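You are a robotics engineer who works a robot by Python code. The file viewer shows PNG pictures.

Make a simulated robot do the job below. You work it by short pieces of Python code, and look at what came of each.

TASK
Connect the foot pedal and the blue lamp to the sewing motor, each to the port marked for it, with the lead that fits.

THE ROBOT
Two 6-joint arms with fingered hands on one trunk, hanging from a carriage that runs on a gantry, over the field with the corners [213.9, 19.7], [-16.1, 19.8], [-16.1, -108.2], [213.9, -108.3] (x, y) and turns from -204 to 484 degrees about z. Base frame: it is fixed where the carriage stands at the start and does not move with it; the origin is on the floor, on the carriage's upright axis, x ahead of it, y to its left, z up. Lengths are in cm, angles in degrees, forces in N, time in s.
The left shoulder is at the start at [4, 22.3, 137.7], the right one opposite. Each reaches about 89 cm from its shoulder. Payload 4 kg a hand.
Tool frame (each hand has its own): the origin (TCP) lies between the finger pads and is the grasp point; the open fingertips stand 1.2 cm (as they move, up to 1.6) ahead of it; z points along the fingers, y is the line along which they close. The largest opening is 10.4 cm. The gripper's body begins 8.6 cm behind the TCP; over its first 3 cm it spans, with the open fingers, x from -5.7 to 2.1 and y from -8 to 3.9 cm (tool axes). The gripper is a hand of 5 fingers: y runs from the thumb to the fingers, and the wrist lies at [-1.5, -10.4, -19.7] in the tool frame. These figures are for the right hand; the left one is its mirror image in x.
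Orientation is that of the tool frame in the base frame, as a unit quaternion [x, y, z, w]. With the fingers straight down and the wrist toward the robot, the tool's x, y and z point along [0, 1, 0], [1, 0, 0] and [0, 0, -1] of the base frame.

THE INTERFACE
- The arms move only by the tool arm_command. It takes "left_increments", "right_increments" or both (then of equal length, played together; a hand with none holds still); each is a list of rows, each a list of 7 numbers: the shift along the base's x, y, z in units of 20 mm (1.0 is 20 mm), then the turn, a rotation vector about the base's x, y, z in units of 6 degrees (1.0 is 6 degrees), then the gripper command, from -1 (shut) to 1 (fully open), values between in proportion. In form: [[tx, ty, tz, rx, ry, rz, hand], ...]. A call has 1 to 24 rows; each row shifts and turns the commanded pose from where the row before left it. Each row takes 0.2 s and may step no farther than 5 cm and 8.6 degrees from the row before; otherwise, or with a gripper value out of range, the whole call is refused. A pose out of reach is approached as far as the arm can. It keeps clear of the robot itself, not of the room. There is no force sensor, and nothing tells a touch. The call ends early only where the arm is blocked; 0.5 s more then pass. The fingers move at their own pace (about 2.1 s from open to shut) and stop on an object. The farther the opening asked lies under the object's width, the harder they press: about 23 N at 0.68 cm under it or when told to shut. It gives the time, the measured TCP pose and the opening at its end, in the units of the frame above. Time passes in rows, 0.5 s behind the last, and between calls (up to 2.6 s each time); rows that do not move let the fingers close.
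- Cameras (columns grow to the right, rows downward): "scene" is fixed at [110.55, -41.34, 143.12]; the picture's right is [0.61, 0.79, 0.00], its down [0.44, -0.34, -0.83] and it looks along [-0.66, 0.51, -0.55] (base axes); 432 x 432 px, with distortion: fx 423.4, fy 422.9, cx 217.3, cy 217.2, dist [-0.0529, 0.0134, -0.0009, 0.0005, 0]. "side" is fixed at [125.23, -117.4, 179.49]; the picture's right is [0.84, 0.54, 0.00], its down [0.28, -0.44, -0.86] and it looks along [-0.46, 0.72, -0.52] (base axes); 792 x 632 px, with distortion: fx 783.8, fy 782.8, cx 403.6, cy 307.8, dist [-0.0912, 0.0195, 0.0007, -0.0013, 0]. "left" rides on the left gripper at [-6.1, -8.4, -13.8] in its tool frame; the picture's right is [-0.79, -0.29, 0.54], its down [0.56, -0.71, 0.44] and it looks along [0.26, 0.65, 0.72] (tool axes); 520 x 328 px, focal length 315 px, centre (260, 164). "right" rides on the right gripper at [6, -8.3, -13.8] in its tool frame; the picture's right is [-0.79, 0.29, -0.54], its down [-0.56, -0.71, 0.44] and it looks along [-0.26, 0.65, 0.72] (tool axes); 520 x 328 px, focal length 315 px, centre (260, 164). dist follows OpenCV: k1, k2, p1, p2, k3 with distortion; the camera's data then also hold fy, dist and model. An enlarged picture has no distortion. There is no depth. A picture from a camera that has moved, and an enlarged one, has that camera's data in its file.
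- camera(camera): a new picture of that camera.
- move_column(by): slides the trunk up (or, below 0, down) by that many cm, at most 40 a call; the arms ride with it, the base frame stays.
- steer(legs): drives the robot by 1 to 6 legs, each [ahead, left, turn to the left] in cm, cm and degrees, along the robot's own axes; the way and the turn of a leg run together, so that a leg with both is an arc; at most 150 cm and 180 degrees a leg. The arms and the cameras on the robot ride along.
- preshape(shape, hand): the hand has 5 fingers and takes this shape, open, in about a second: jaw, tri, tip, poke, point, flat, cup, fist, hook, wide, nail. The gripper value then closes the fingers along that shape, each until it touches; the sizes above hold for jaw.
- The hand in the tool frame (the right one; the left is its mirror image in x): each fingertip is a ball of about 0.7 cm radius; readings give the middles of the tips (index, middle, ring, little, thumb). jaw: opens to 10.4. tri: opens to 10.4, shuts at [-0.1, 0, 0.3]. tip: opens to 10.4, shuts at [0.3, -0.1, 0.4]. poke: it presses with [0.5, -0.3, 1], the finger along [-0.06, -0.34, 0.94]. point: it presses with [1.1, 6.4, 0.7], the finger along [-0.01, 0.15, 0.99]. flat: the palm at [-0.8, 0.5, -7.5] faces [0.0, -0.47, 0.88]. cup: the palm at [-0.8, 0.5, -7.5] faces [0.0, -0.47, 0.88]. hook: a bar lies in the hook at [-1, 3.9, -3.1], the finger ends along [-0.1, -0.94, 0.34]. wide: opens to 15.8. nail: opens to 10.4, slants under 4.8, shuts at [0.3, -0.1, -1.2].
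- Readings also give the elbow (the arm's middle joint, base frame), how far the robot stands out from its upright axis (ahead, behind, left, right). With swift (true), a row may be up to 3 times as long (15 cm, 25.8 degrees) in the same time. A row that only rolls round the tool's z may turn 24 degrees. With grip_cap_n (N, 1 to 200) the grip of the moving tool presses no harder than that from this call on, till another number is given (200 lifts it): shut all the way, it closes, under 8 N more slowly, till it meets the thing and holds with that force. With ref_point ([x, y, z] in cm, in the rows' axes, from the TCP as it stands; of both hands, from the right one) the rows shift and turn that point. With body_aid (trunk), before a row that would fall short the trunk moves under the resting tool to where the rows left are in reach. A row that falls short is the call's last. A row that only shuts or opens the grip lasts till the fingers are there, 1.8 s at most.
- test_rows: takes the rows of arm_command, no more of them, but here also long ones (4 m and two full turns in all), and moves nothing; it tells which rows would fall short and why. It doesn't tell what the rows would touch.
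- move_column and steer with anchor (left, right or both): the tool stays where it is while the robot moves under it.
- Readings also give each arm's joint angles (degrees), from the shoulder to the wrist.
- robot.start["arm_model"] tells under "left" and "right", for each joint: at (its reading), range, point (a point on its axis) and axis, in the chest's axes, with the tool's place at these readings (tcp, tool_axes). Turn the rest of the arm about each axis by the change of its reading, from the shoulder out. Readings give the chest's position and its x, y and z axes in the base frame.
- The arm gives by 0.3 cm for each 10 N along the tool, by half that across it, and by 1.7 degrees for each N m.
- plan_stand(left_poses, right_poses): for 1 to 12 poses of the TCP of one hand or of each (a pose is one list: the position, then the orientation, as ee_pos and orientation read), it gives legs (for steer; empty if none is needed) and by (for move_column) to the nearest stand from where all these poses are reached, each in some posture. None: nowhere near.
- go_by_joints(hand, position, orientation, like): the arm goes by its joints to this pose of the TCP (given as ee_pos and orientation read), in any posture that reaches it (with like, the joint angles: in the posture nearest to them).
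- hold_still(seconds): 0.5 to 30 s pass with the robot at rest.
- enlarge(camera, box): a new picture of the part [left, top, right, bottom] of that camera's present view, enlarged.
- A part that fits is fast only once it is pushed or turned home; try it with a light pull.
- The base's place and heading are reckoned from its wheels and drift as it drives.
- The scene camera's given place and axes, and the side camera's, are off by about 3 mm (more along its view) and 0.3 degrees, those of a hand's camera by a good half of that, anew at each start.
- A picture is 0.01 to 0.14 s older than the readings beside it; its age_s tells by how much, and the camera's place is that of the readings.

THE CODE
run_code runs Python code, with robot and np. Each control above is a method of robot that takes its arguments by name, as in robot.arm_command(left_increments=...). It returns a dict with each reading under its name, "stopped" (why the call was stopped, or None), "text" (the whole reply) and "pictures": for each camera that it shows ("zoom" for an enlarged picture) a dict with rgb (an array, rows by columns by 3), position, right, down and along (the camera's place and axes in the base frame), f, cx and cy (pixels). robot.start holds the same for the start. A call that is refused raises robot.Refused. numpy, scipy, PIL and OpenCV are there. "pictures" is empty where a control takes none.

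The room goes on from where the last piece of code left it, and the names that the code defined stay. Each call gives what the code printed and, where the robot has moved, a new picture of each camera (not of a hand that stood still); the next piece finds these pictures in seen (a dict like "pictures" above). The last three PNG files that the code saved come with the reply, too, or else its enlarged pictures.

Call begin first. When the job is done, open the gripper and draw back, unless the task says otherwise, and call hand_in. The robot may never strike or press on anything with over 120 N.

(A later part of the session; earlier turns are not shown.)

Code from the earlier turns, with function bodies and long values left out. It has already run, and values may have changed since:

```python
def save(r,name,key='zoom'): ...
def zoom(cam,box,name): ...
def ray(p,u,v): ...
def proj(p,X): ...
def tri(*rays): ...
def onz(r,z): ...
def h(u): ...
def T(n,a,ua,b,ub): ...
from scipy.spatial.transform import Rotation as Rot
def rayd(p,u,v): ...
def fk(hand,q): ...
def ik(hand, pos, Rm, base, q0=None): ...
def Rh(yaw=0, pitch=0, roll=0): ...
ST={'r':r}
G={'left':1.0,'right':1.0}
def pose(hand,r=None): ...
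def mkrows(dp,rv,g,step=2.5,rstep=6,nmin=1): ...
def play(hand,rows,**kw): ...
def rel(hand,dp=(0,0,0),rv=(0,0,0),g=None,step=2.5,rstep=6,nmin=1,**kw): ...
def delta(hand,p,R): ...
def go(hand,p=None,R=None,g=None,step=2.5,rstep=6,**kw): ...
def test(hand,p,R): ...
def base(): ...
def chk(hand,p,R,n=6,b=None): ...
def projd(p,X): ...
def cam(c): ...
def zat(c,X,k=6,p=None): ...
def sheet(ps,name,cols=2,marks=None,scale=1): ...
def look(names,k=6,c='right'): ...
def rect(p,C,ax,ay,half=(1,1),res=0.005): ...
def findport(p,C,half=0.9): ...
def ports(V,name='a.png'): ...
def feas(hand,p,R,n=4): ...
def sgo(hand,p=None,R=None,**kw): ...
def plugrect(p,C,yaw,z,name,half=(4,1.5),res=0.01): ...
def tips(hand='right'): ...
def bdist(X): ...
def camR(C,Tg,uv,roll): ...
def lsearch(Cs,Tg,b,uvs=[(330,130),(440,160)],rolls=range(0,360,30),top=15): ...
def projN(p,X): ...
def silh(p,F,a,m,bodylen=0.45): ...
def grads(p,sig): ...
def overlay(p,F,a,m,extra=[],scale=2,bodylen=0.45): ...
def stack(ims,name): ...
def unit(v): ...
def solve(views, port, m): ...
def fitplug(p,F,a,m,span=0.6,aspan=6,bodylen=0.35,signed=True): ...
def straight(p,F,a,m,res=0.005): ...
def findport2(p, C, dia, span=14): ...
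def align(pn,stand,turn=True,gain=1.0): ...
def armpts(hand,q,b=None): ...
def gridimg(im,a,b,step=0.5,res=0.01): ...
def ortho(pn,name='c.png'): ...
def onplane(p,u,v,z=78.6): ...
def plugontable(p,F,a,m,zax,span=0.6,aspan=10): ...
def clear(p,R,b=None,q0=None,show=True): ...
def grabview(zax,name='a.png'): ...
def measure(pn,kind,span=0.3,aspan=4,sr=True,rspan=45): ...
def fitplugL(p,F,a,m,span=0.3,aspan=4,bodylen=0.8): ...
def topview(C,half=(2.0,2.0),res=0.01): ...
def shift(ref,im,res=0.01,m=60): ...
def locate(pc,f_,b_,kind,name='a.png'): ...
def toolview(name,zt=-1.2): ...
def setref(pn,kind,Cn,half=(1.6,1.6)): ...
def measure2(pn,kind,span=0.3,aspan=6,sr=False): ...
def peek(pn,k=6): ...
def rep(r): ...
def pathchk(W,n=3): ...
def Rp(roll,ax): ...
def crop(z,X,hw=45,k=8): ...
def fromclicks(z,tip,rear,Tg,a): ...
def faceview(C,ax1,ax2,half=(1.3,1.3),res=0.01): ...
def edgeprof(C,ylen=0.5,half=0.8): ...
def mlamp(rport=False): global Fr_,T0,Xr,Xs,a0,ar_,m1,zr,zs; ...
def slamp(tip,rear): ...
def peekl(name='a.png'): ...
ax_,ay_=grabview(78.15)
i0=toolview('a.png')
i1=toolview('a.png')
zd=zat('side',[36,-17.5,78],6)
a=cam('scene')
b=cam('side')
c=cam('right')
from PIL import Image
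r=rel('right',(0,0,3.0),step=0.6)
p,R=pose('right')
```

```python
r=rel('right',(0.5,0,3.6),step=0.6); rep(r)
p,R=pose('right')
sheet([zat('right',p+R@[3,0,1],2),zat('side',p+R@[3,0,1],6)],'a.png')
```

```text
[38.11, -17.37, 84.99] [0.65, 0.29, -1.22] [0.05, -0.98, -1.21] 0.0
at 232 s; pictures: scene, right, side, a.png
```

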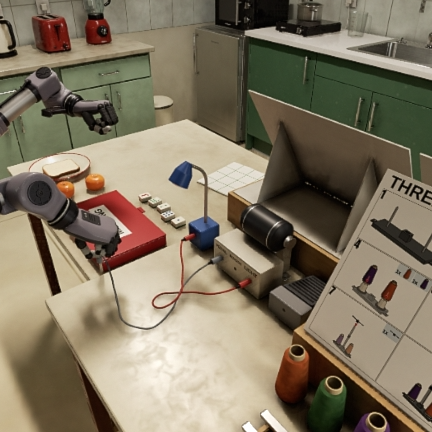

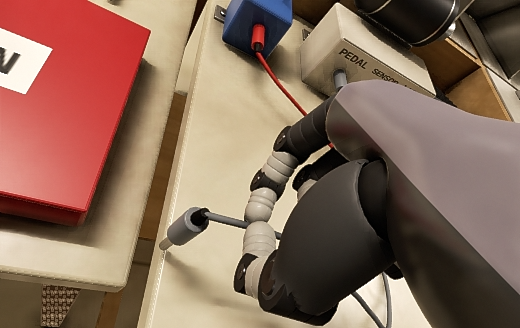

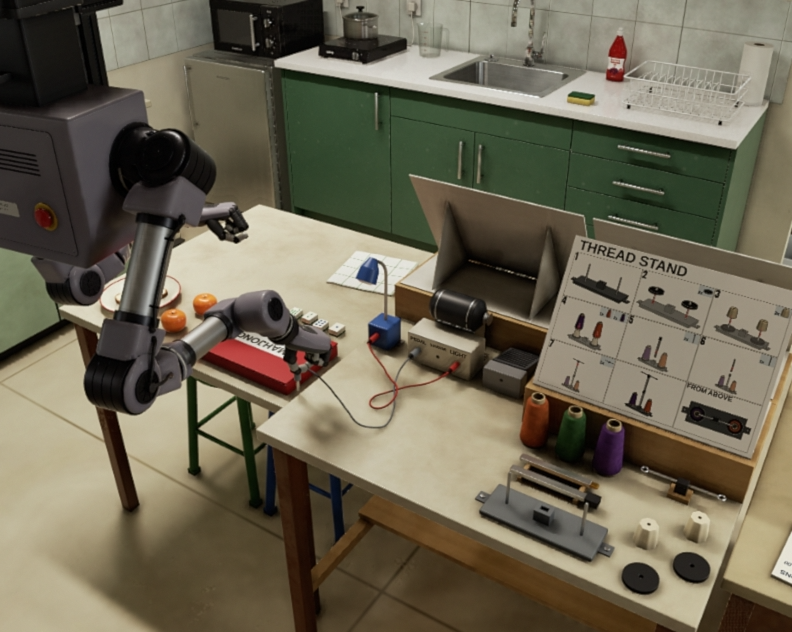

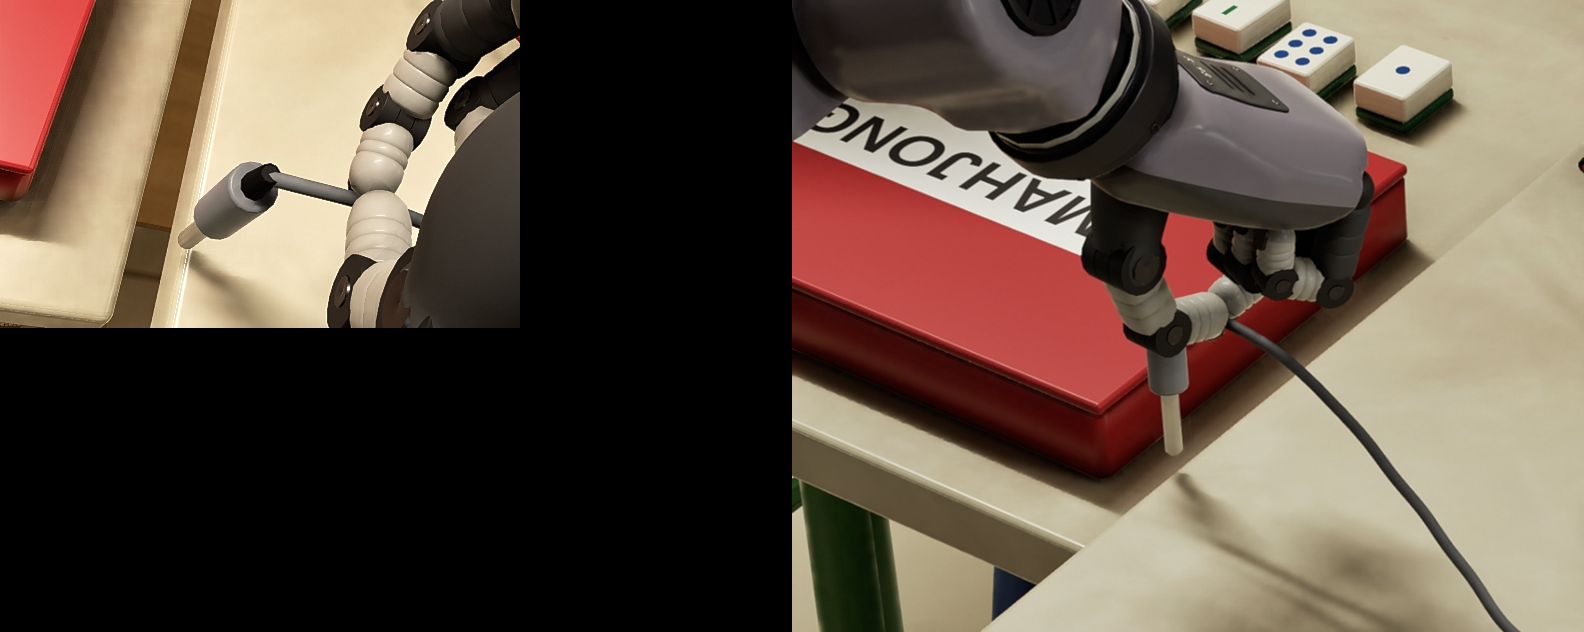

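```python
wp=[([44,-19,88],Rh(62,2,0)),([52,-20,89],Rh(45,2,0)),([60,-18,89],Rh(25,2,0)),([67,-14,88],Rh(5,2,0)),([67,-19,79],Rh(5,2,0))]
for p_,R_ in wp: clear(p_,R_)
for roll in (0,5,10,15):
    clear([71.1,3.7,82.1],Rh(0,5,roll))
sc=cam('scene')
for px in [(46,301),(105,430)]: print(onplane(sc,px[0],px[1],77.9))
```

```text
[-54.  23.   0. 134. -20. -57.  66.] e 0.00 m 10 lamp 16.1 knuck other 21.3 thenar 6 wfore [ 36.5 -32.  104.3]
[-66.  52.   0. 131. -20. -66. 113.] e 0.52 m 0 lamp 20.2 cam other 25.7 knuck 0 wfore [ 43.9 -33.6 104.8]
[-66.  69.   0. 125.  -5. -75. 138.] e 1.91 m 0 lamp 17.1 cam other 21.4 knuck 5 wfore [ 48.3 -29.4 104.3]
[-57.  77.   0. 114.  18. -73. 147.] e 1.33 m 9 lamp 17.1 cam other 13.6 knuck 5 wfore [ 53.4 -21.6 104.2]
[-46.  47.   0. 101.   0. -67. 126.] e 0.00 m 20 lamp 19.5 cam other 14.8 knuck 5 wfore [ 53.1 -26.   95.5]
[  6.  37.   0.  66.  -1. -72.  97.] e 0.00 m 43 lamp 9.0 w3 other 2.9 cam 1 wfore [55.7  0.1 97.8]
[  6.  39.   0.  66.   6. -72.  95.] e 0.00 m 43 lamp 10.5 w3 other 3.6 cam 1 wfore [57.1  0.3 99.1]
[  6.  41.   0.  65.  14. -72.  92.] e 0.00 m 43 lamp 12.1 w3 other 3.8 knuck 4 wfore [ 58.6   0.6 100.3]
[  7.  43.   0.  64.  21. -72.  89.] e 0.00 m 43 lamp 13.9 w3 other 3.1 knuck 4 wfore [ 60.3   0.9 101.3]
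[ 35.89 -31.01  77.9 ]
[ 70.46 -33.35  77.9 ]
at 234 s; pictures: none, as the robot has not moved
```

```python
wp=[([44,-15,86],Rh(68,2,0)),([52,-14,86.5],Rh(58,2,0)),([60,-13,86.5],Rh(42,2,0)),([66,-12,86.5],Rh(25,2,0)),([68,-11,86],Rh(5,2,0)),([68,-17,79],Rh(5,2,0))]
for p_,R_ in wp: clear(p_,R_)
o=pathchk(wp)
print(ST['r']['right_joint angles'])
print([(j['range']) for j in robot.start['arm_model']['right']['joints']] if 'joints' in robot.start['arm_model']['right'] else robot.start['arm_model']['right'].keys())
```

```text
[-46.  24.   0. 128. -13. -55.  58.] e 0.00 m 16 lamp 12.4 knuck other 18.9 thenar 6 wfore [ 37.4 -28.2 102.6]
[-56.  52.   0. 123. -13. -53.  97.] e 0.00 m 10 lamp 15.3 knuck other 19.2 knuck 0 wfore [ 46.2 -28.5 102.4]
[-66.  75.   0. 115.  -9. -55. 133.] e 0.64 m 0 lamp 14.9 cam other 17.4 knuck2 5 wfore [ 53.2 -27.  102.7]
[-62.  77.   0. 110.   5. -59. 138.] e 0.87 m 4 lamp 15.8 cam other 12.9 knuck2 5 wfore [ 55.6 -23.5 102.7]
[-43.  63.   0. 107.  16. -74. 128.] e 0.00 m 23 lamp 16.2 cam other 11.0 knuck 5 wfore [ 54.2 -18.2 102.6]
[-42.  47.   0.  98.   2. -67. 123.] e 0.00 m 24 lamp 19.0 cam other 12.8 knuck 5 wfore [ 53.9 -23.7  95.4]
ik err 0.87 margin 0.0 lamp [13.4 12.8 12.4 13.  14.  15.3 15.3 14.9 14.9 14.9 15.2 15.8 15.6 15.8 16.2 16.7 17.7 19. ] other [16.8 17.8 18.9 19.6 19.4 19.2 18.9 18.6 17.4 15.8 14.3 12.9 12.5 11.8 11.  11.  11.7 12.8]
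[-44.5, 3.2, 0.0, 130.0, -16.7, -53.0, 36.3]
dict_keys(['at', 'range', 'point', 'axis', 'slides', 'tcp', 'tool_axes'])
at 234 s; pictures: none, as the robot has not moved
```

```python
for wp in ([([44,-14,86],Rh(50,2,0)),([52,-12,86],Rh(30,2,0)),([60,-11,86],Rh(15,2,0)),([68,-11,86],Rh(5,2,0))],
           [([44,-15,86],Rh(55,8,0)),([52,-13,86],Rh(38,10,0)),([60,-12,86],Rh(20,10,0)),([68,-11,86],Rh(5,8,0))],
           [([44,-15,86],Rh(60,2,5)),([52,-13,86],Rh(40,2,8)),([60,-12,86],Rh(20,2,8)),([68,-11,86],Rh(5,2,5))]):
    for p_,R_ in wp: clear(p_,R_)
    o=pathchk(wp); print()
```

```text
[-38.  14.   0. 127. -21. -68.  64.] e 0.00 m 17 lamp 11.6 knuck other 18.0 thenar 6 wfore [ 33.9 -25.  102.4]
[-35.  30.   0. 121. -13. -79.  91.] e 0.00 m 23 lamp 9.0 cam other 17.3 knuck 0 wfore [ 39.7 -21.6 101.9]
[-36.  47.   0. 115.   1. -81. 112.] e 0.00 m 29 lamp 9.8 cam other 16.5 knuck 0 wfore [ 46.6 -19.1 102.1]
[-43.  63.   0. 107.  16. -74. 128.] e 0.00 m 23 lamp 16.2 cam other 11.0 knuck 5 wfore [ 54.2 -18.2 102.6]
ik err 0.0 margin 15.0 lamp [13.1 12.2 11.6 12.  10.7  9.   8.6  8.8  9.8 11.6 13.8 16.2] other [16.5 17.1 18.  18.4 17.8 17.3 17.  16.8 16.5 16.  13.5 11. ]

[-46.  22.   0. 128. -17. -57.  72.] e 0.00 m 16 lamp 13.2 knuck other 18.8 thenar 6 wfore [ 36.8 -28.5 102. ]
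[-48.  41.   0. 122. -14. -61. 105.] e 0.00 m 18 lamp 13.4 cam other 18.9 knuck 0 wfore [ 43.5 -27.  101.3]
[-51.  57.   0. 116.  -4. -66. 129.] e 0.00 m 15 lamp 13.0 cam other 18.2 knuck2 5 wfore [ 49.4 -24.7 101.6]
[-51.  69.   0. 108.  12. -66. 142.] e 0.00 m 15 lamp 17.0 cam other 11.2 knuck 5 wfore [ 55.3 -20.9 102.3]
ik err 0.0 margin 14.0 lamp [13.6 13.2 13.2 13.7 14.5 13.4 12.8 12.7 13.  13.9 15.3 17. ] other [16.8 17.7 18.8 19.8 19.4 18.9 18.7 18.5 18.2 16.1 13.6 11.2]

[-42.  23.   0. 130.  -9. -66.  61.] e 0.00 m 14 lamp 12.0 knuck other 18.9 thenar 6 wfore [ 36.5 -26.  103.7]
[-44.  46.   0. 124.   3. -71.  94.] e 0.00 m 20 lamp 11.0 cam other 17.4 knuck 0 wfore [ 43.6 -23.3 103.9]
[-52.  69.   0. 117.  15. -66. 127.] e 0.00 m 14 lamp 12.1 cam other 16.9 knuck 0 wfore [ 50.7 -21.6 104.4]
[-55.  79.   0. 107.  26. -61. 142.] e 0.05 m 11 lamp 17.5 cam other 10.4 knuck 5 wfore [ 56.6 -19.  104.2]
ik err 0.12 margin 9.0 lamp [13.2 12.5 12.  12.5 12.4 11.  10.7 11.1 12.1 13.6 15.4 17.5] other [16.8 17.8 18.9 18.6 18.  17.4 17.2 17.1 16.9 15.1 12.7 10.4]
at 234 s; pictures: none, as the robot has not moved
```

```python
r=go('right',[44,-15,87],Rh(55,8,0),step=1.0,rstep=3)
r=go('right',[52,-13.5,87.5],Rh(38,8,0),step=1.0,rstep=3); rep(r)
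p,R=pose('right')
sheet([zat('scene',[54,-12,80],3),zat('side',[54,-12,82],5)],'a.png')
```

```text
right at [43.98, -15.08, 86.99] err [0.02 0.08 0.01] [0.06 0.16 0.13] w 0.0
right at [52.17, -13.38, 87.41] err [-0.17 -0.12  0.09] [ 0.16 -0.12  0.19] w 0.0
[52.17, -13.38, 87.41] [0.65, 0.29, -1.22] [0.05, -0.98, -1.21] 0.0
at 239 s; pictures: scene, right, side, a.png
```

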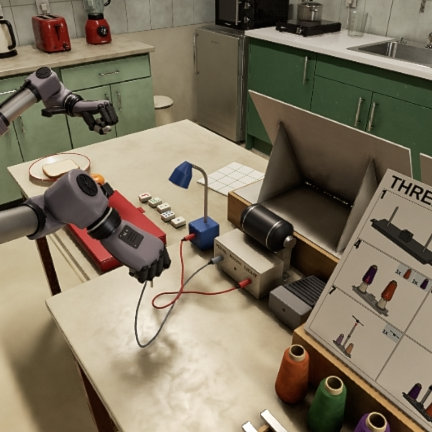

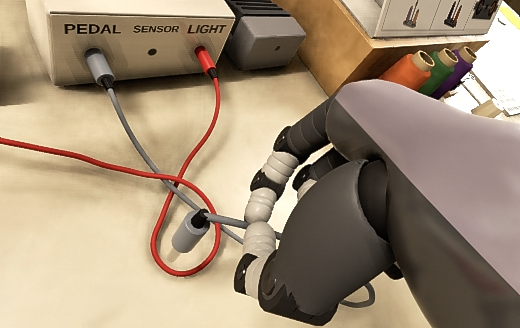

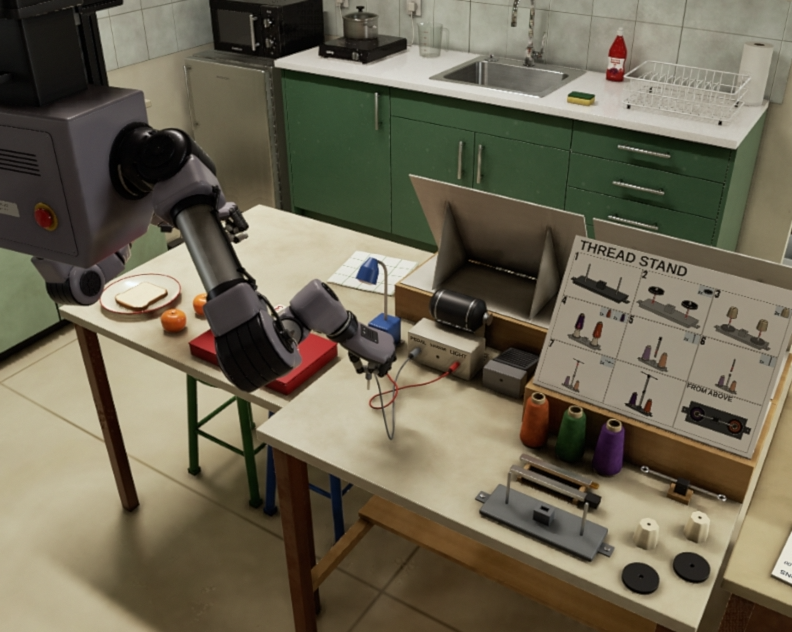

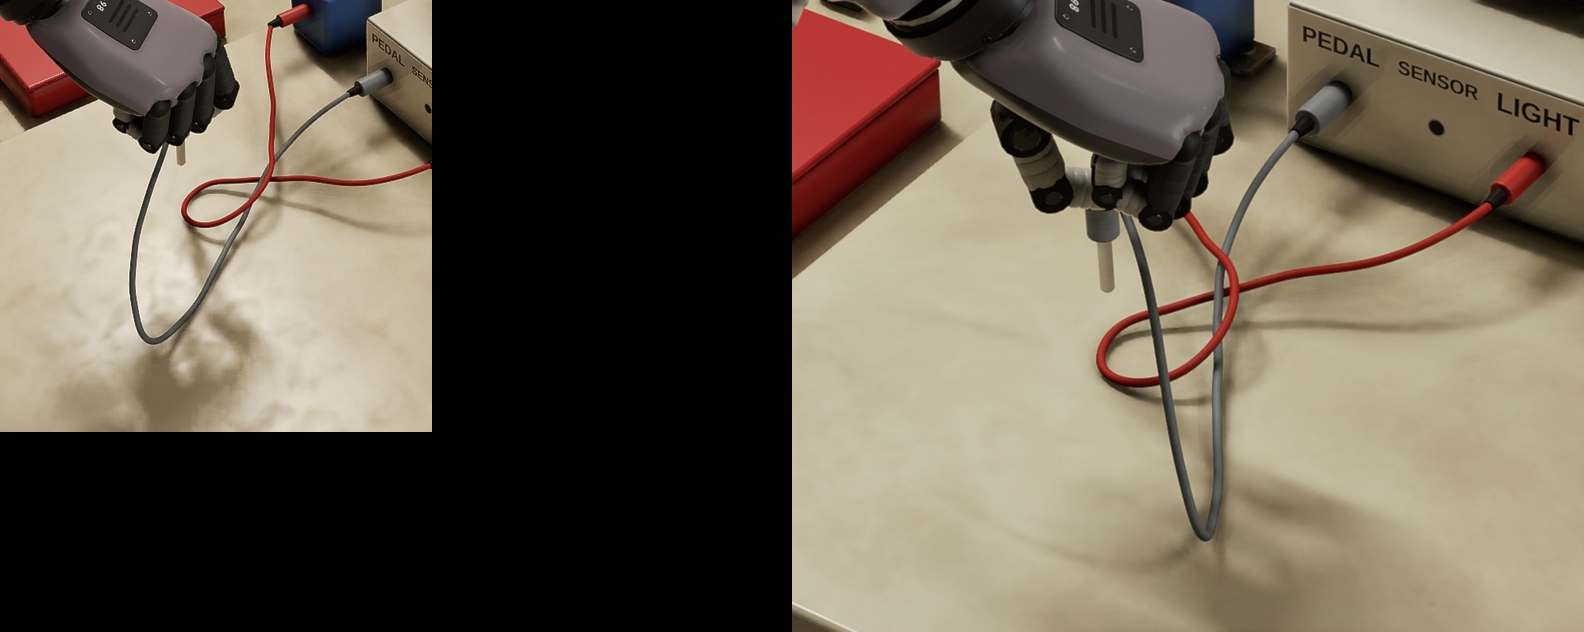

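```python
r=go('right',[60,-12.5,87.5],Rh(20,8,0),step=1.0,rstep=3)
r=go('right',[68,-11,87],Rh(5,5,0),step=1.0,rstep=3); rep(r)
p,R=pose('right')
sheet([zat('scene',[62,-12,80],3),zat('side',[62,-12,82],5)],'a.png')
```

```text
right at [59.67, -12.47, 87.7] err [ 0.33 -0.03 -0.2 ] [-0.5   0.1  -0.15] w 0.0
right at [61.56, -12.17, 87.26] err [ 6.44  1.17 -0.26] [ -2.41  -0.76 -11.8 ] w 0.0
[61.56, -12.17, 87.26] [0.65, 0.29, -1.22] [0.05, -0.98, -1.21] 0.0
at 244 s; pictures: scene, right, side, a.png
```

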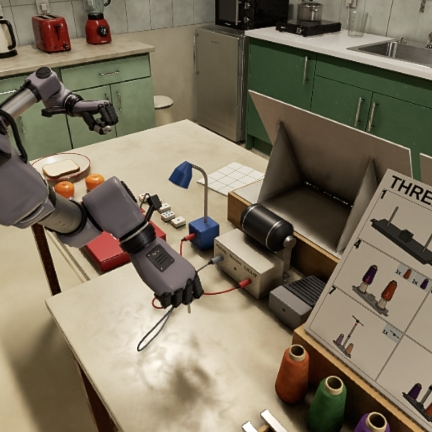

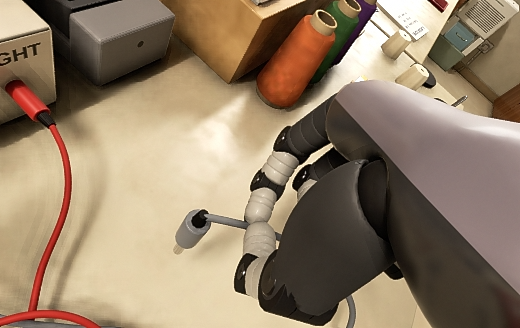

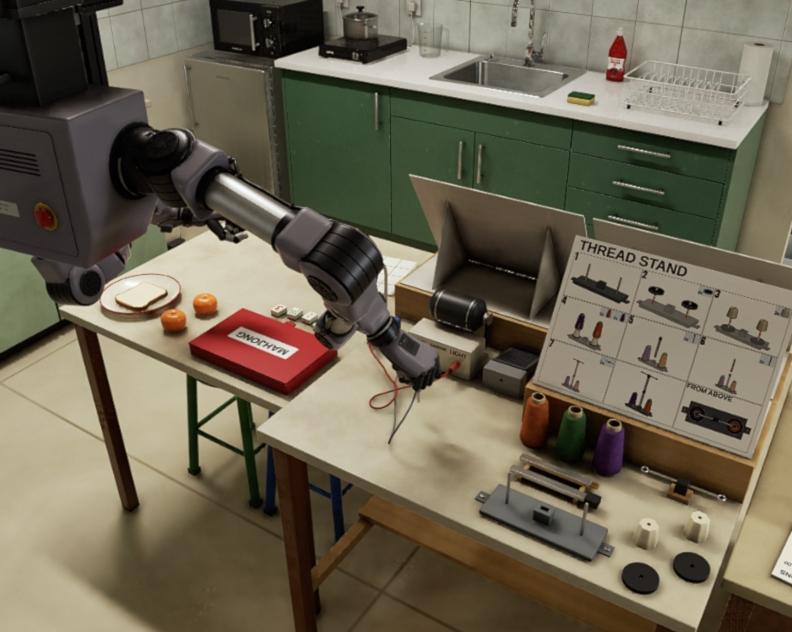

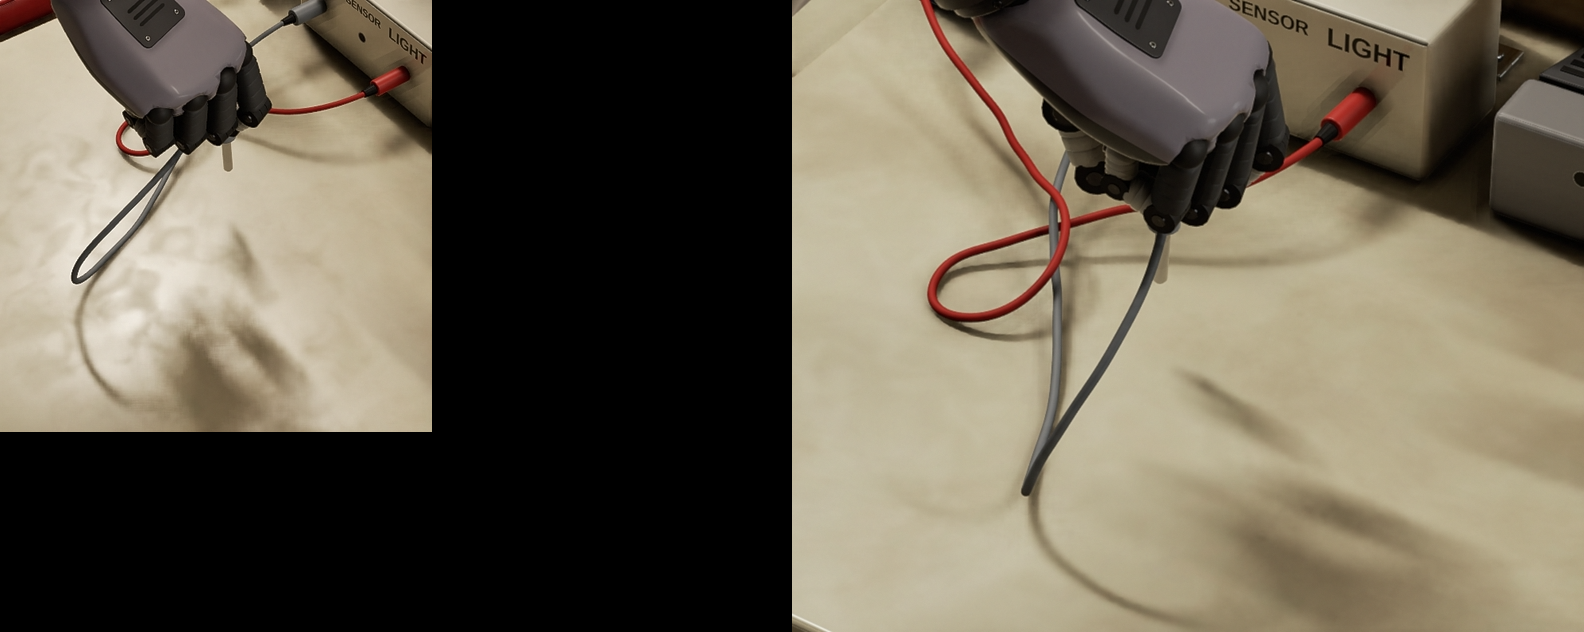

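```python
wp=[([62.5,-10.5,86],Rh(12,3,-3)),([67,-9,85.5],Rh(3,3,-3))]
for p_,R_ in wp: clear(p_,R_)
pathchk(wp)
dp,rv=delta('right',*wp[0]); rows=mkrows(dp,rv,-1,1.0,3,1)
dp2=np.array(wp[1][0])-wp[0][0]; rv2=np.degrees(Rot.from_matrix(wp[1][1]@wp[0][1].T).as_rotvec())
rows=list(rows)+list(mkrows(dp2,rv2,-1,1.0,3,1))
print(robot.test_rows(right_increments=[list(map(float,x)) for x in rows])['text'])
```

```text
[-66.  89.   0. 116.  15. -65. 157.] e 1.84 m 0 lamp 10.8 cam other 16.3 knuck 0 wfore [ 52.8 -21.7 105.1]
[-66.  94.   0. 109.  25. -60. 161.] e 1.94 m 0 lamp 13.9 cam other 11.9 knuck 5 wfore [ 55.9 -18.8 105. ]
ik err 1.94 margin 0.0 lamp [12.6 11.7 10.8 11.6 12.6 13.9] other [17.  16.7 16.3 15.  13.4 11.9]
every row is in reach
right fingertips at the last pose, as now bent (base frame): [[67.2, -8.5, 86.8], [66.5, -10.3, 91.4], [66.3, -12.1, 92.0], [66.1, -13.7, 92.3], [65.9, -9.0, 86.8]]
at 247 s; pictures: scene, side
```

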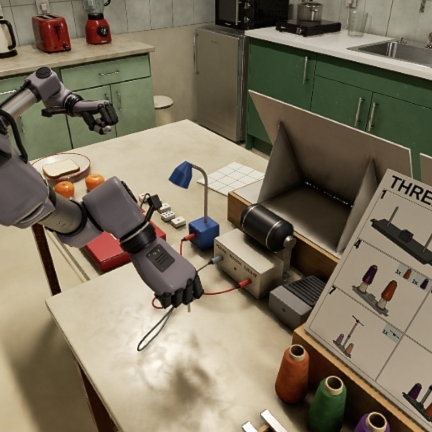

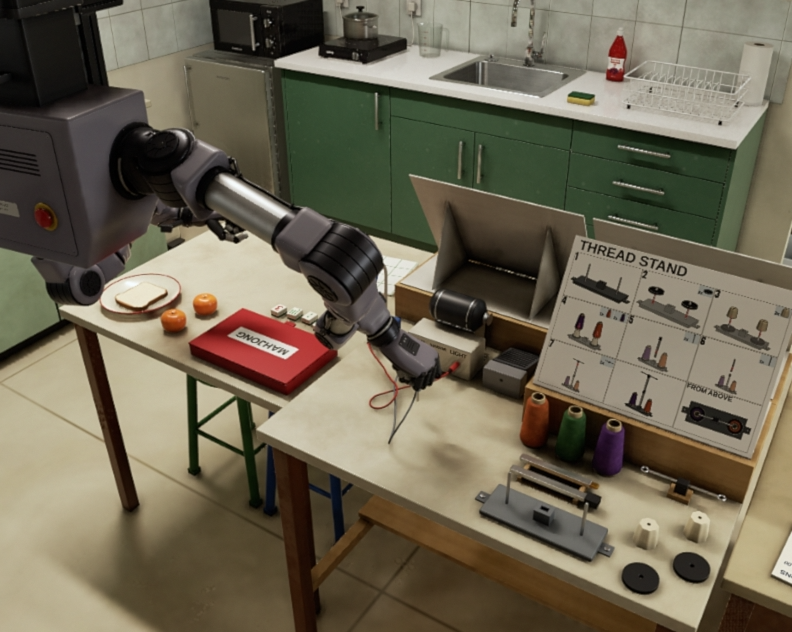

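```python
r=go('right',*wp[0],step=1.0,rstep=3); print(r['right_joint angles'])
r=go('right',*wp[1],step=1.0,rstep=3); print(r['right_joint angles']); rep(r)
p,R=pose('right')
sheet([zat('scene',[62,-12,80],3),zat('side',[62,-12,82],5)],'a.png')
```

```text
right at [62.55, -10.45, 86.07] err [-0.05 -0.05 -0.07] [ 0.37  0.13 -0.18] w 0.0
[-35.7, 47.7, 0.0, 111.4, -0.2, -80.9, 114.7]
right at [66.76, -9.02, 85.74] err [ 0.24  0.02 -0.24] [-0.08 -0.08 -0.09] w 0.0
[-30.3, 50.0, 0.0, 103.5, 5.8, -81.9, 118.1]
[66.76, -9.02, 85.74] [0.65, 0.29, -1.22] [0.05, -0.98, -1.21] 0.0
at 250 s; pictures: scene, right, side, a.png
```

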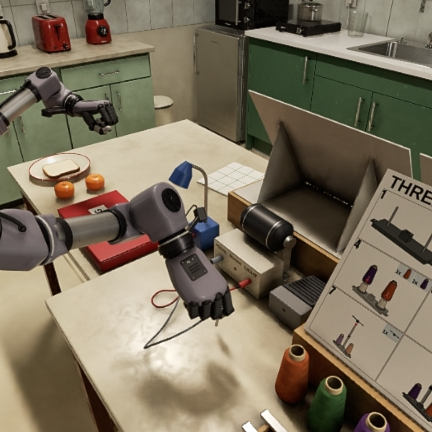

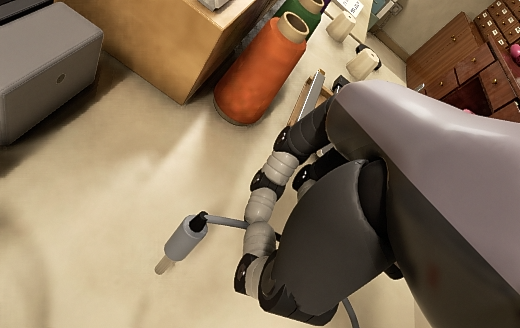

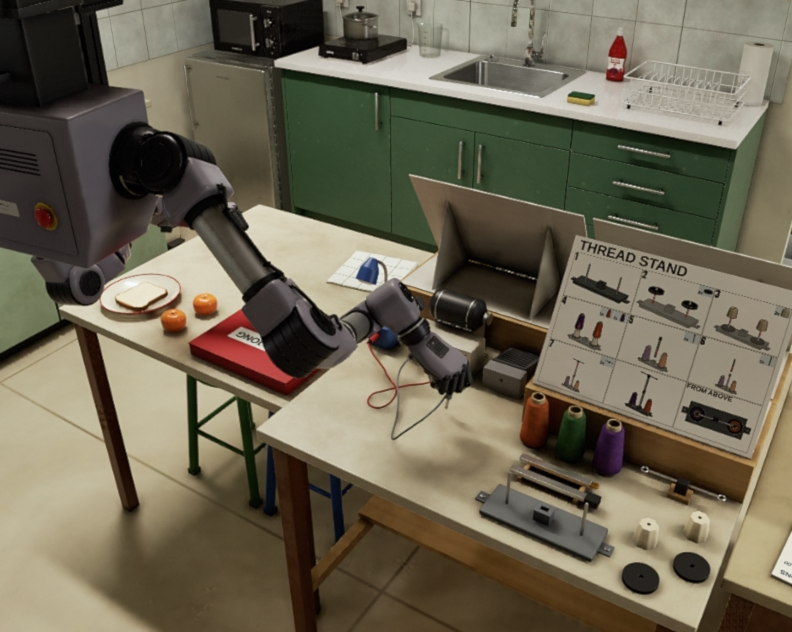

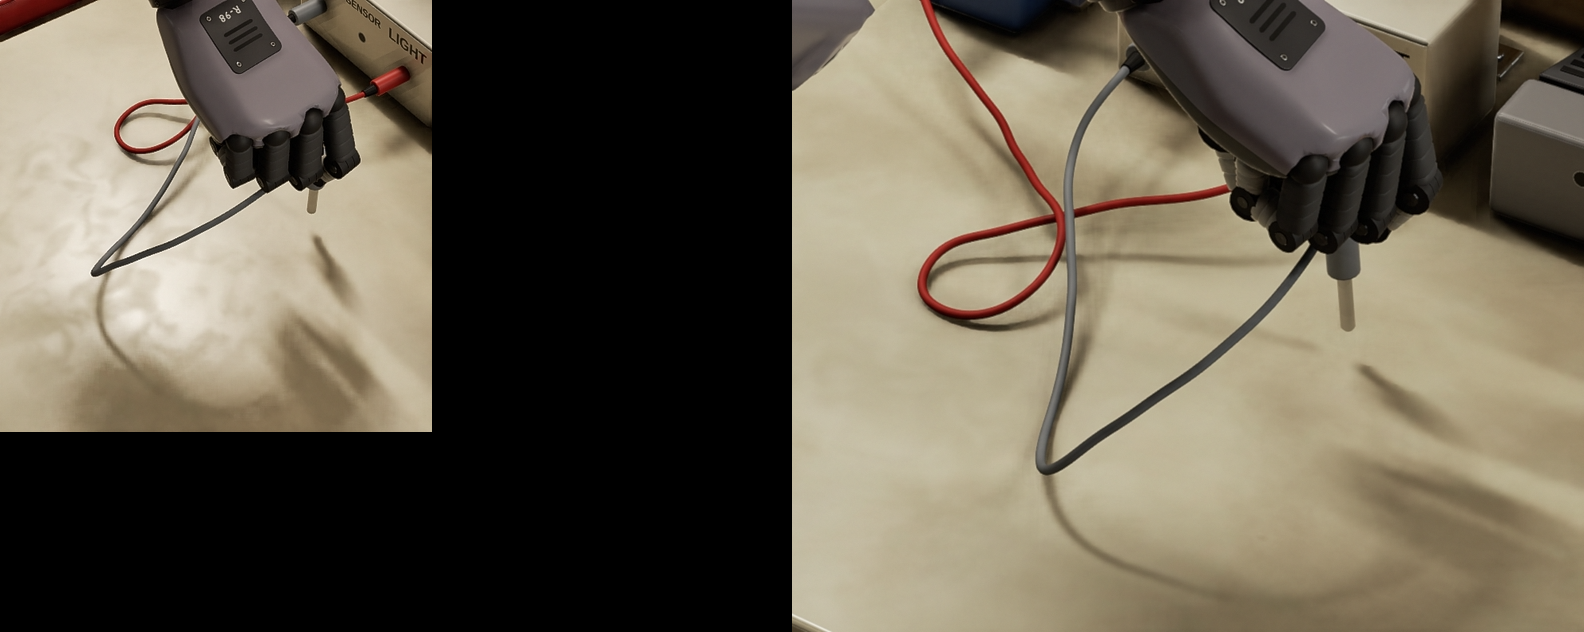

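```python
r=go('right',[68.5,-8.5,84.3],Rh(2,2,0),step=0.8,rstep=2)
p0,_=pose('right')
pts=[(68.5,-9.2,83.3)]+[(68.5,-9.2-6.7*np.sin(np.radians(t))*1.1,76.7+6.6*np.cos(np.radians(t))) for t in (12,24,36,48,58)]
rows=[];prev=p0
for q_ in pts:
    rows+=list(mkrows(np.array(q_)-prev,(0,0,0),-1,0.8,3,1)); prev=np.array(q_)
print(len(rows),pts)
r=play('right',rows); rep(r)
p,R=pose('right')
sheet([zat('scene',[64,-12,80],3),zat('side',[64,-12,80],5)],'a.png')
```

```text
right at [68.59, -8.52, 84.08] err [-0.09  0.02  0.22] [-0.36  0.26  0.46] w 0.0
12 [(68.5, -9.2, 83.3), (68.5, np.float64(-10.732309161326885), np.float64(83.15577416484312)), (68.5, np.float64(-12.197649059468647), np.float64(82.72940002044116)), (68.5, np.float64(-13.531977309395526), np.float64(82.03951216287466)), (68.5, np.float64(-14.676977363768396), np.float64(81.11626200196847)), (68.5, np.float64(-15.450114468672858), np.float64(80.19746714393915))]
[68.45, -15.5, 80.29] [0.68, 0.19, -1.28] [0.05, -0.98, -1.21] 0.0
at 257 s; pictures: scene, right, side, a.png
```

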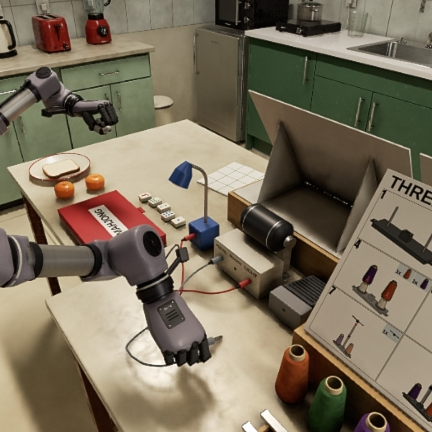

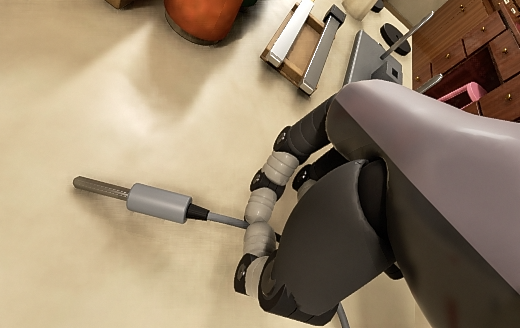

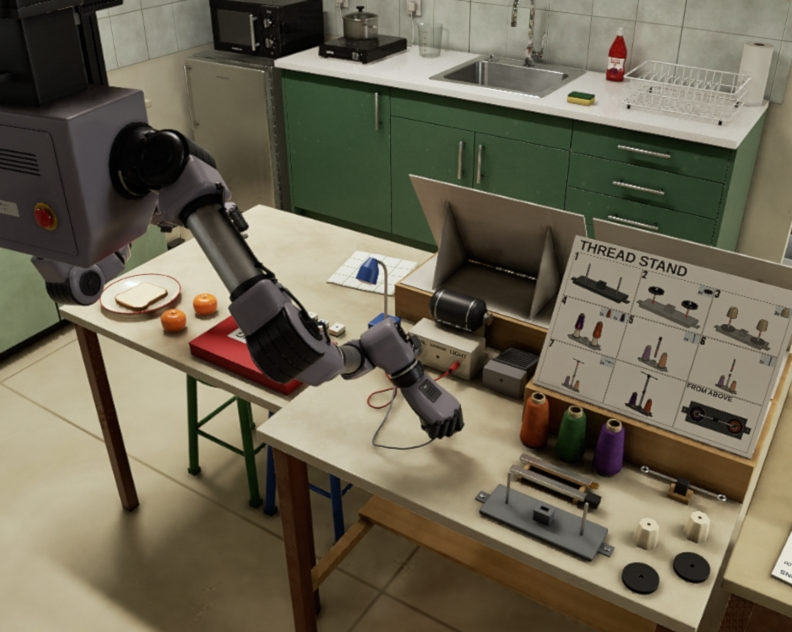

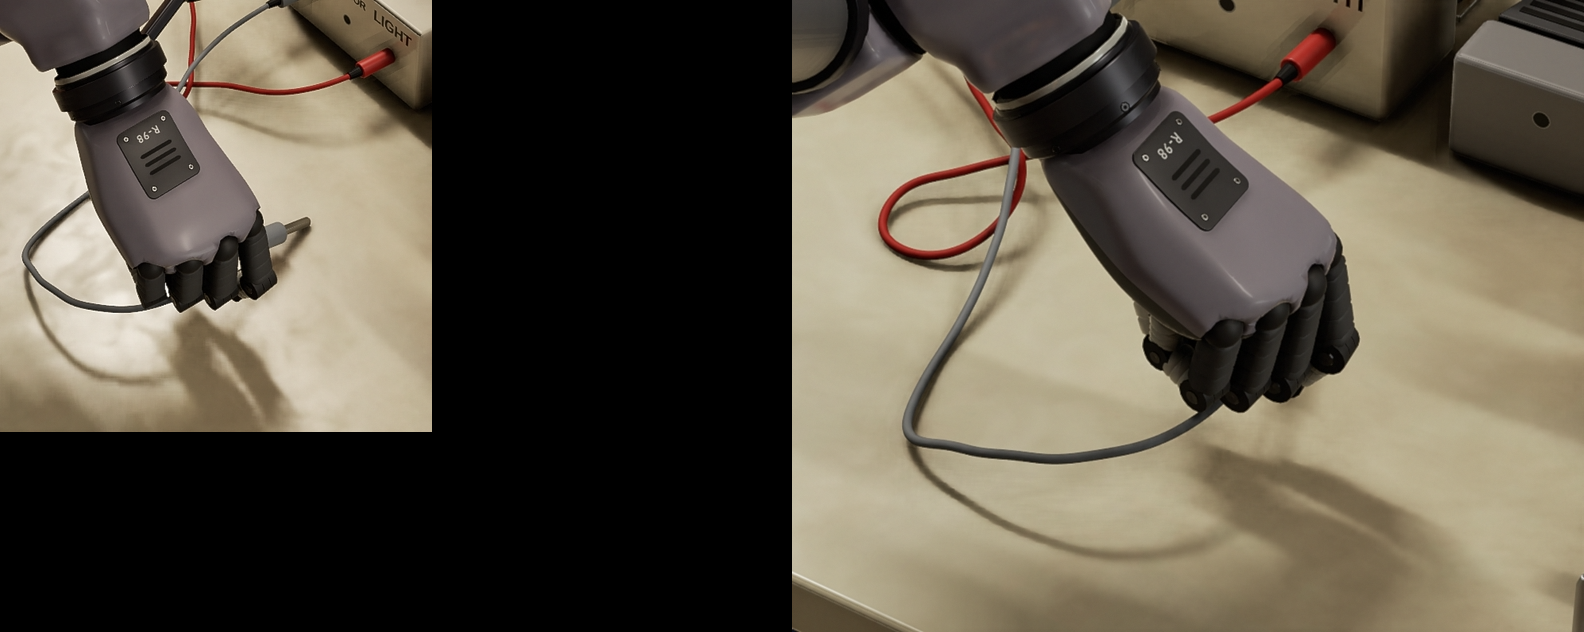

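```python
r=go('right',[68.5,-16.3,77.55],None,step=0.5); rep(r)
p,R=pose('right')
z1=zat('right',p+R@[3,0,-1],2)
r=rel('right',(0,0,0),g=-0.85,nmin=4); rep(r)
robot.hold_still(seconds=1.0)
sheet([z1,zat('right',p+R@[3,0,-1],2),zat('scene',[64,-12,80],3),zat('side',[64,-12,80],5)],'a.png')
```

```text
right at [68.72, -16.22, 77.51] err [-0.22 -0.08  0.04] [0. 0. 0.] w 0.0
[68.72, -16.22, 77.51] [0.68, 0.19, -1.28] [0.05, -0.98, -1.21] 0.0
[68.73, -16.24, 77.5] [0.67, 0.98, -1.11] [-0.05, -1.26, -1.36] 0.86
at 261 s; pictures: scene, right, side, a.png
```

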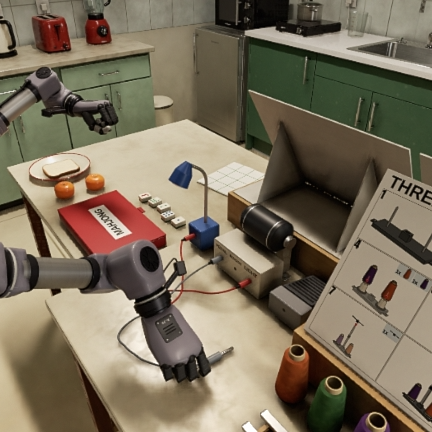

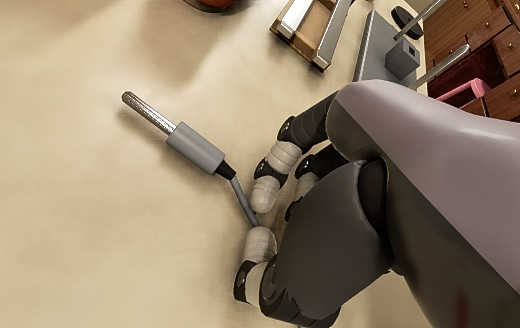

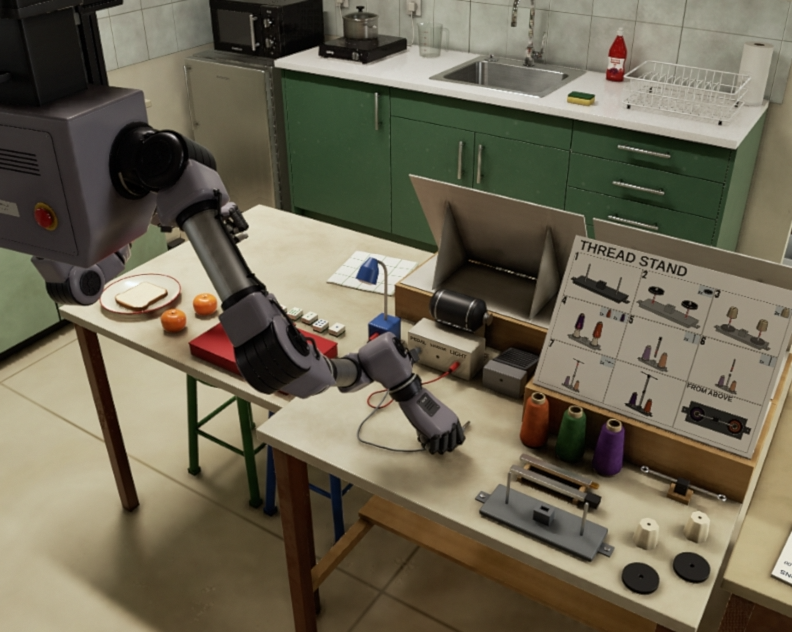

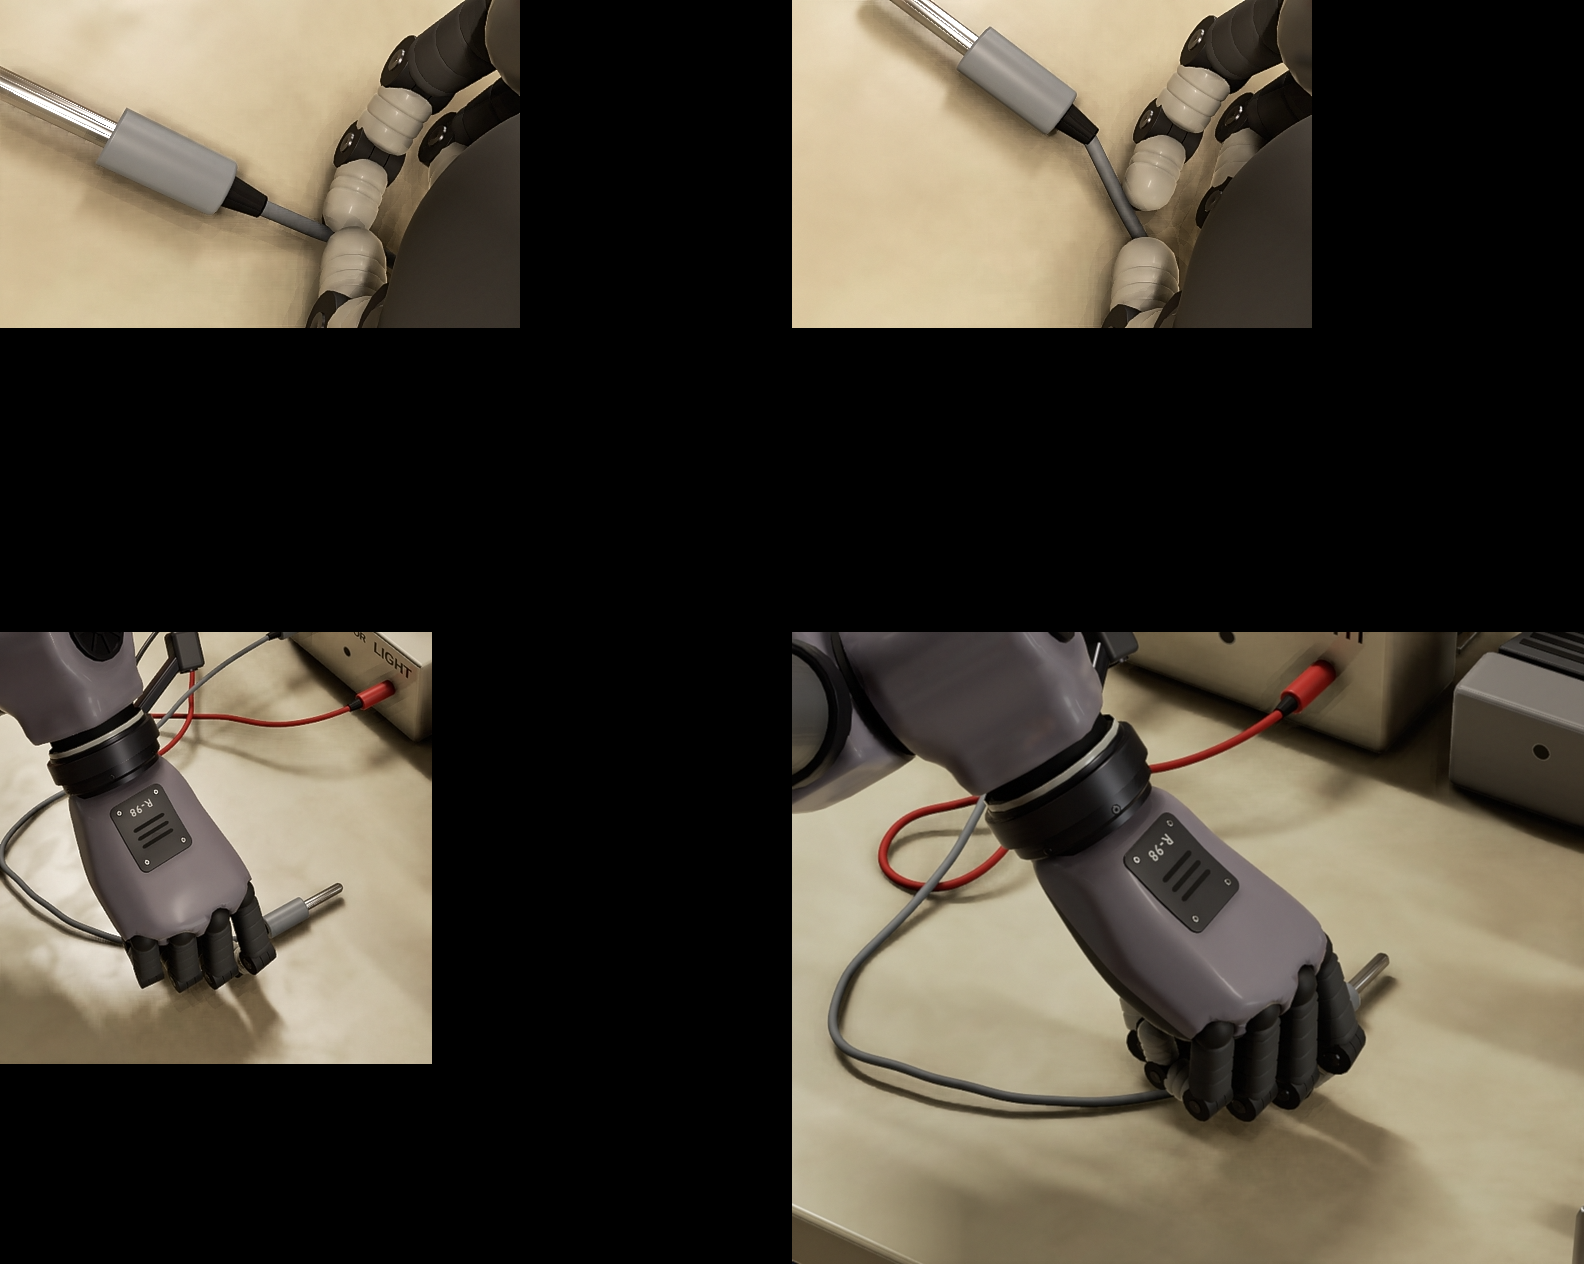

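```python
r=rel('right',(0,0,0),g=-0.5,nmin=4)
r=rel('right',(0,0,3.5),step=0.7); rep(r)
robot.hold_still(seconds=1.5)
r=rel('right',(1.5,3,1.5),step=1.0); rep(r)
p,R=pose('right')
sheet([zat('scene',[64,-12,80],3),zat('side',[64,-12,80],5)],'a.png')
```

```text
[68.64, -16.27, 80.91] [0.69, 1.94, -1.27] [-0.05, -2.14, -1.31] 2.53
[70.26, -13.3, 82.55] [0.69, 1.94, -1.27] [-0.05, -2.14, -1.31] 2.53
at 266 s; pictures: scene, right, side, a.png
```

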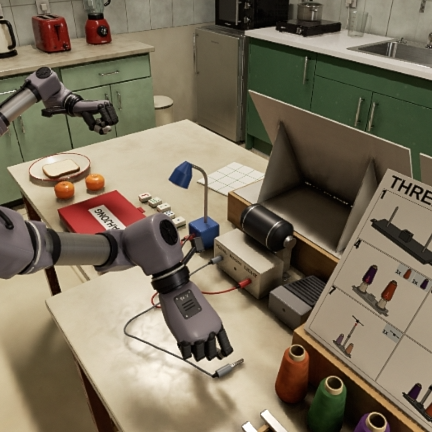

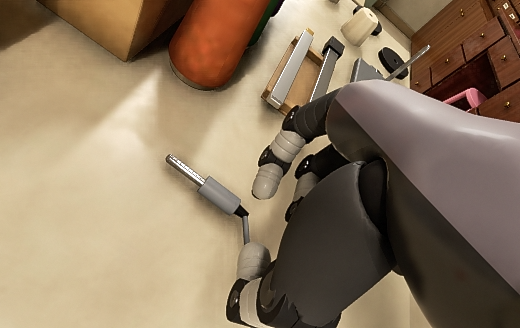

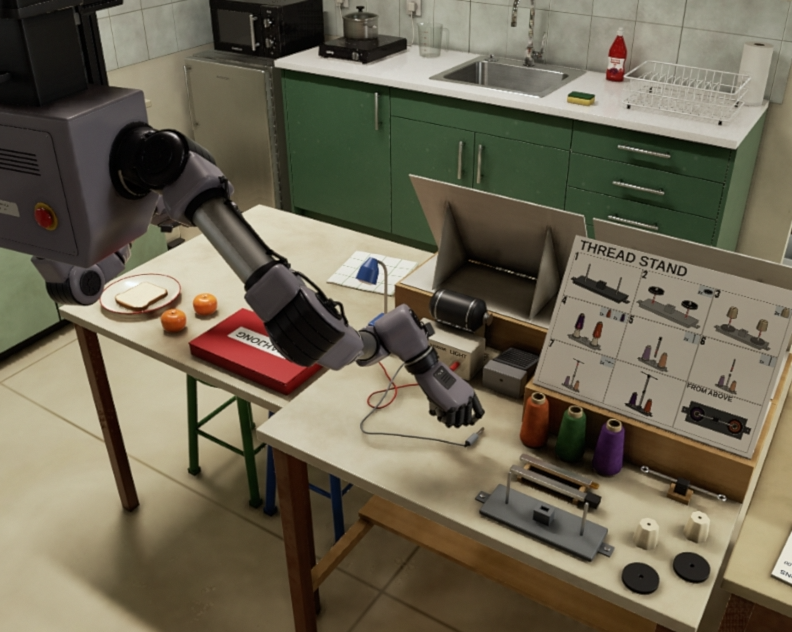

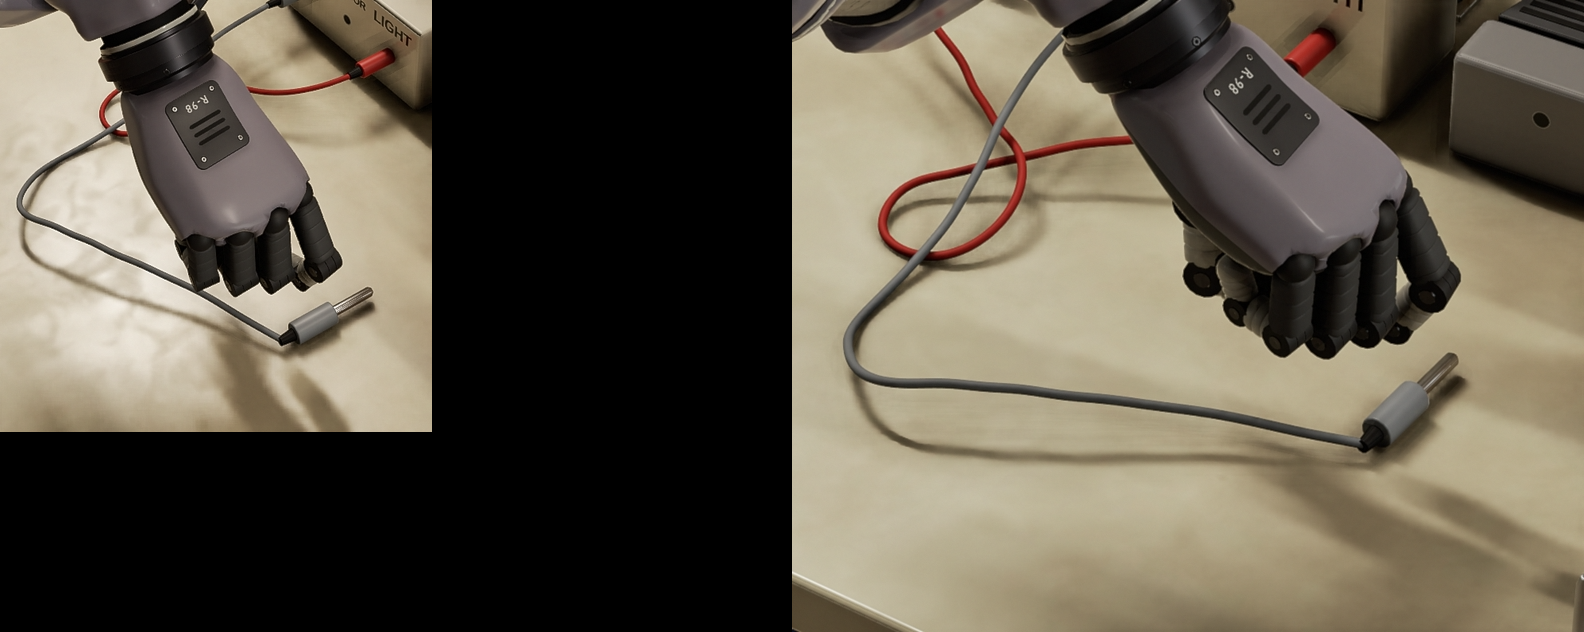

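```python
pc=cam('right')
A,d=locate(pc,(204,185),(236,207),'g'); hd=np.degrees(np.arctan2(d[1],d[0])); print(A,d,hd)
sheet([zat('right',A-d*1.0,3,pc)],'b.png',scale=2)
sc=cam('scene')
for px in [(284,380),(294,346),(255,428),(270,412)]: print(px,onplane(sc,*px,77.9))
```

```text
front [ 72.87 -10.16  78.7 ] heading 83.7 mono z 77.76
[ 72.87 -10.16  78.7 ] [0.11 0.99 0.  ] 83.7047685874112
(284, 380) [81.09 -3.94 77.9 ]
(294, 346) [76.84  2.94 77.9 ]
(255, 428) [ 84.68 -13.97  77.9 ]
(270, 412) [ 84.1  -10.15  77.9 ]
at 266 s; pictures: a.png, b.png
```

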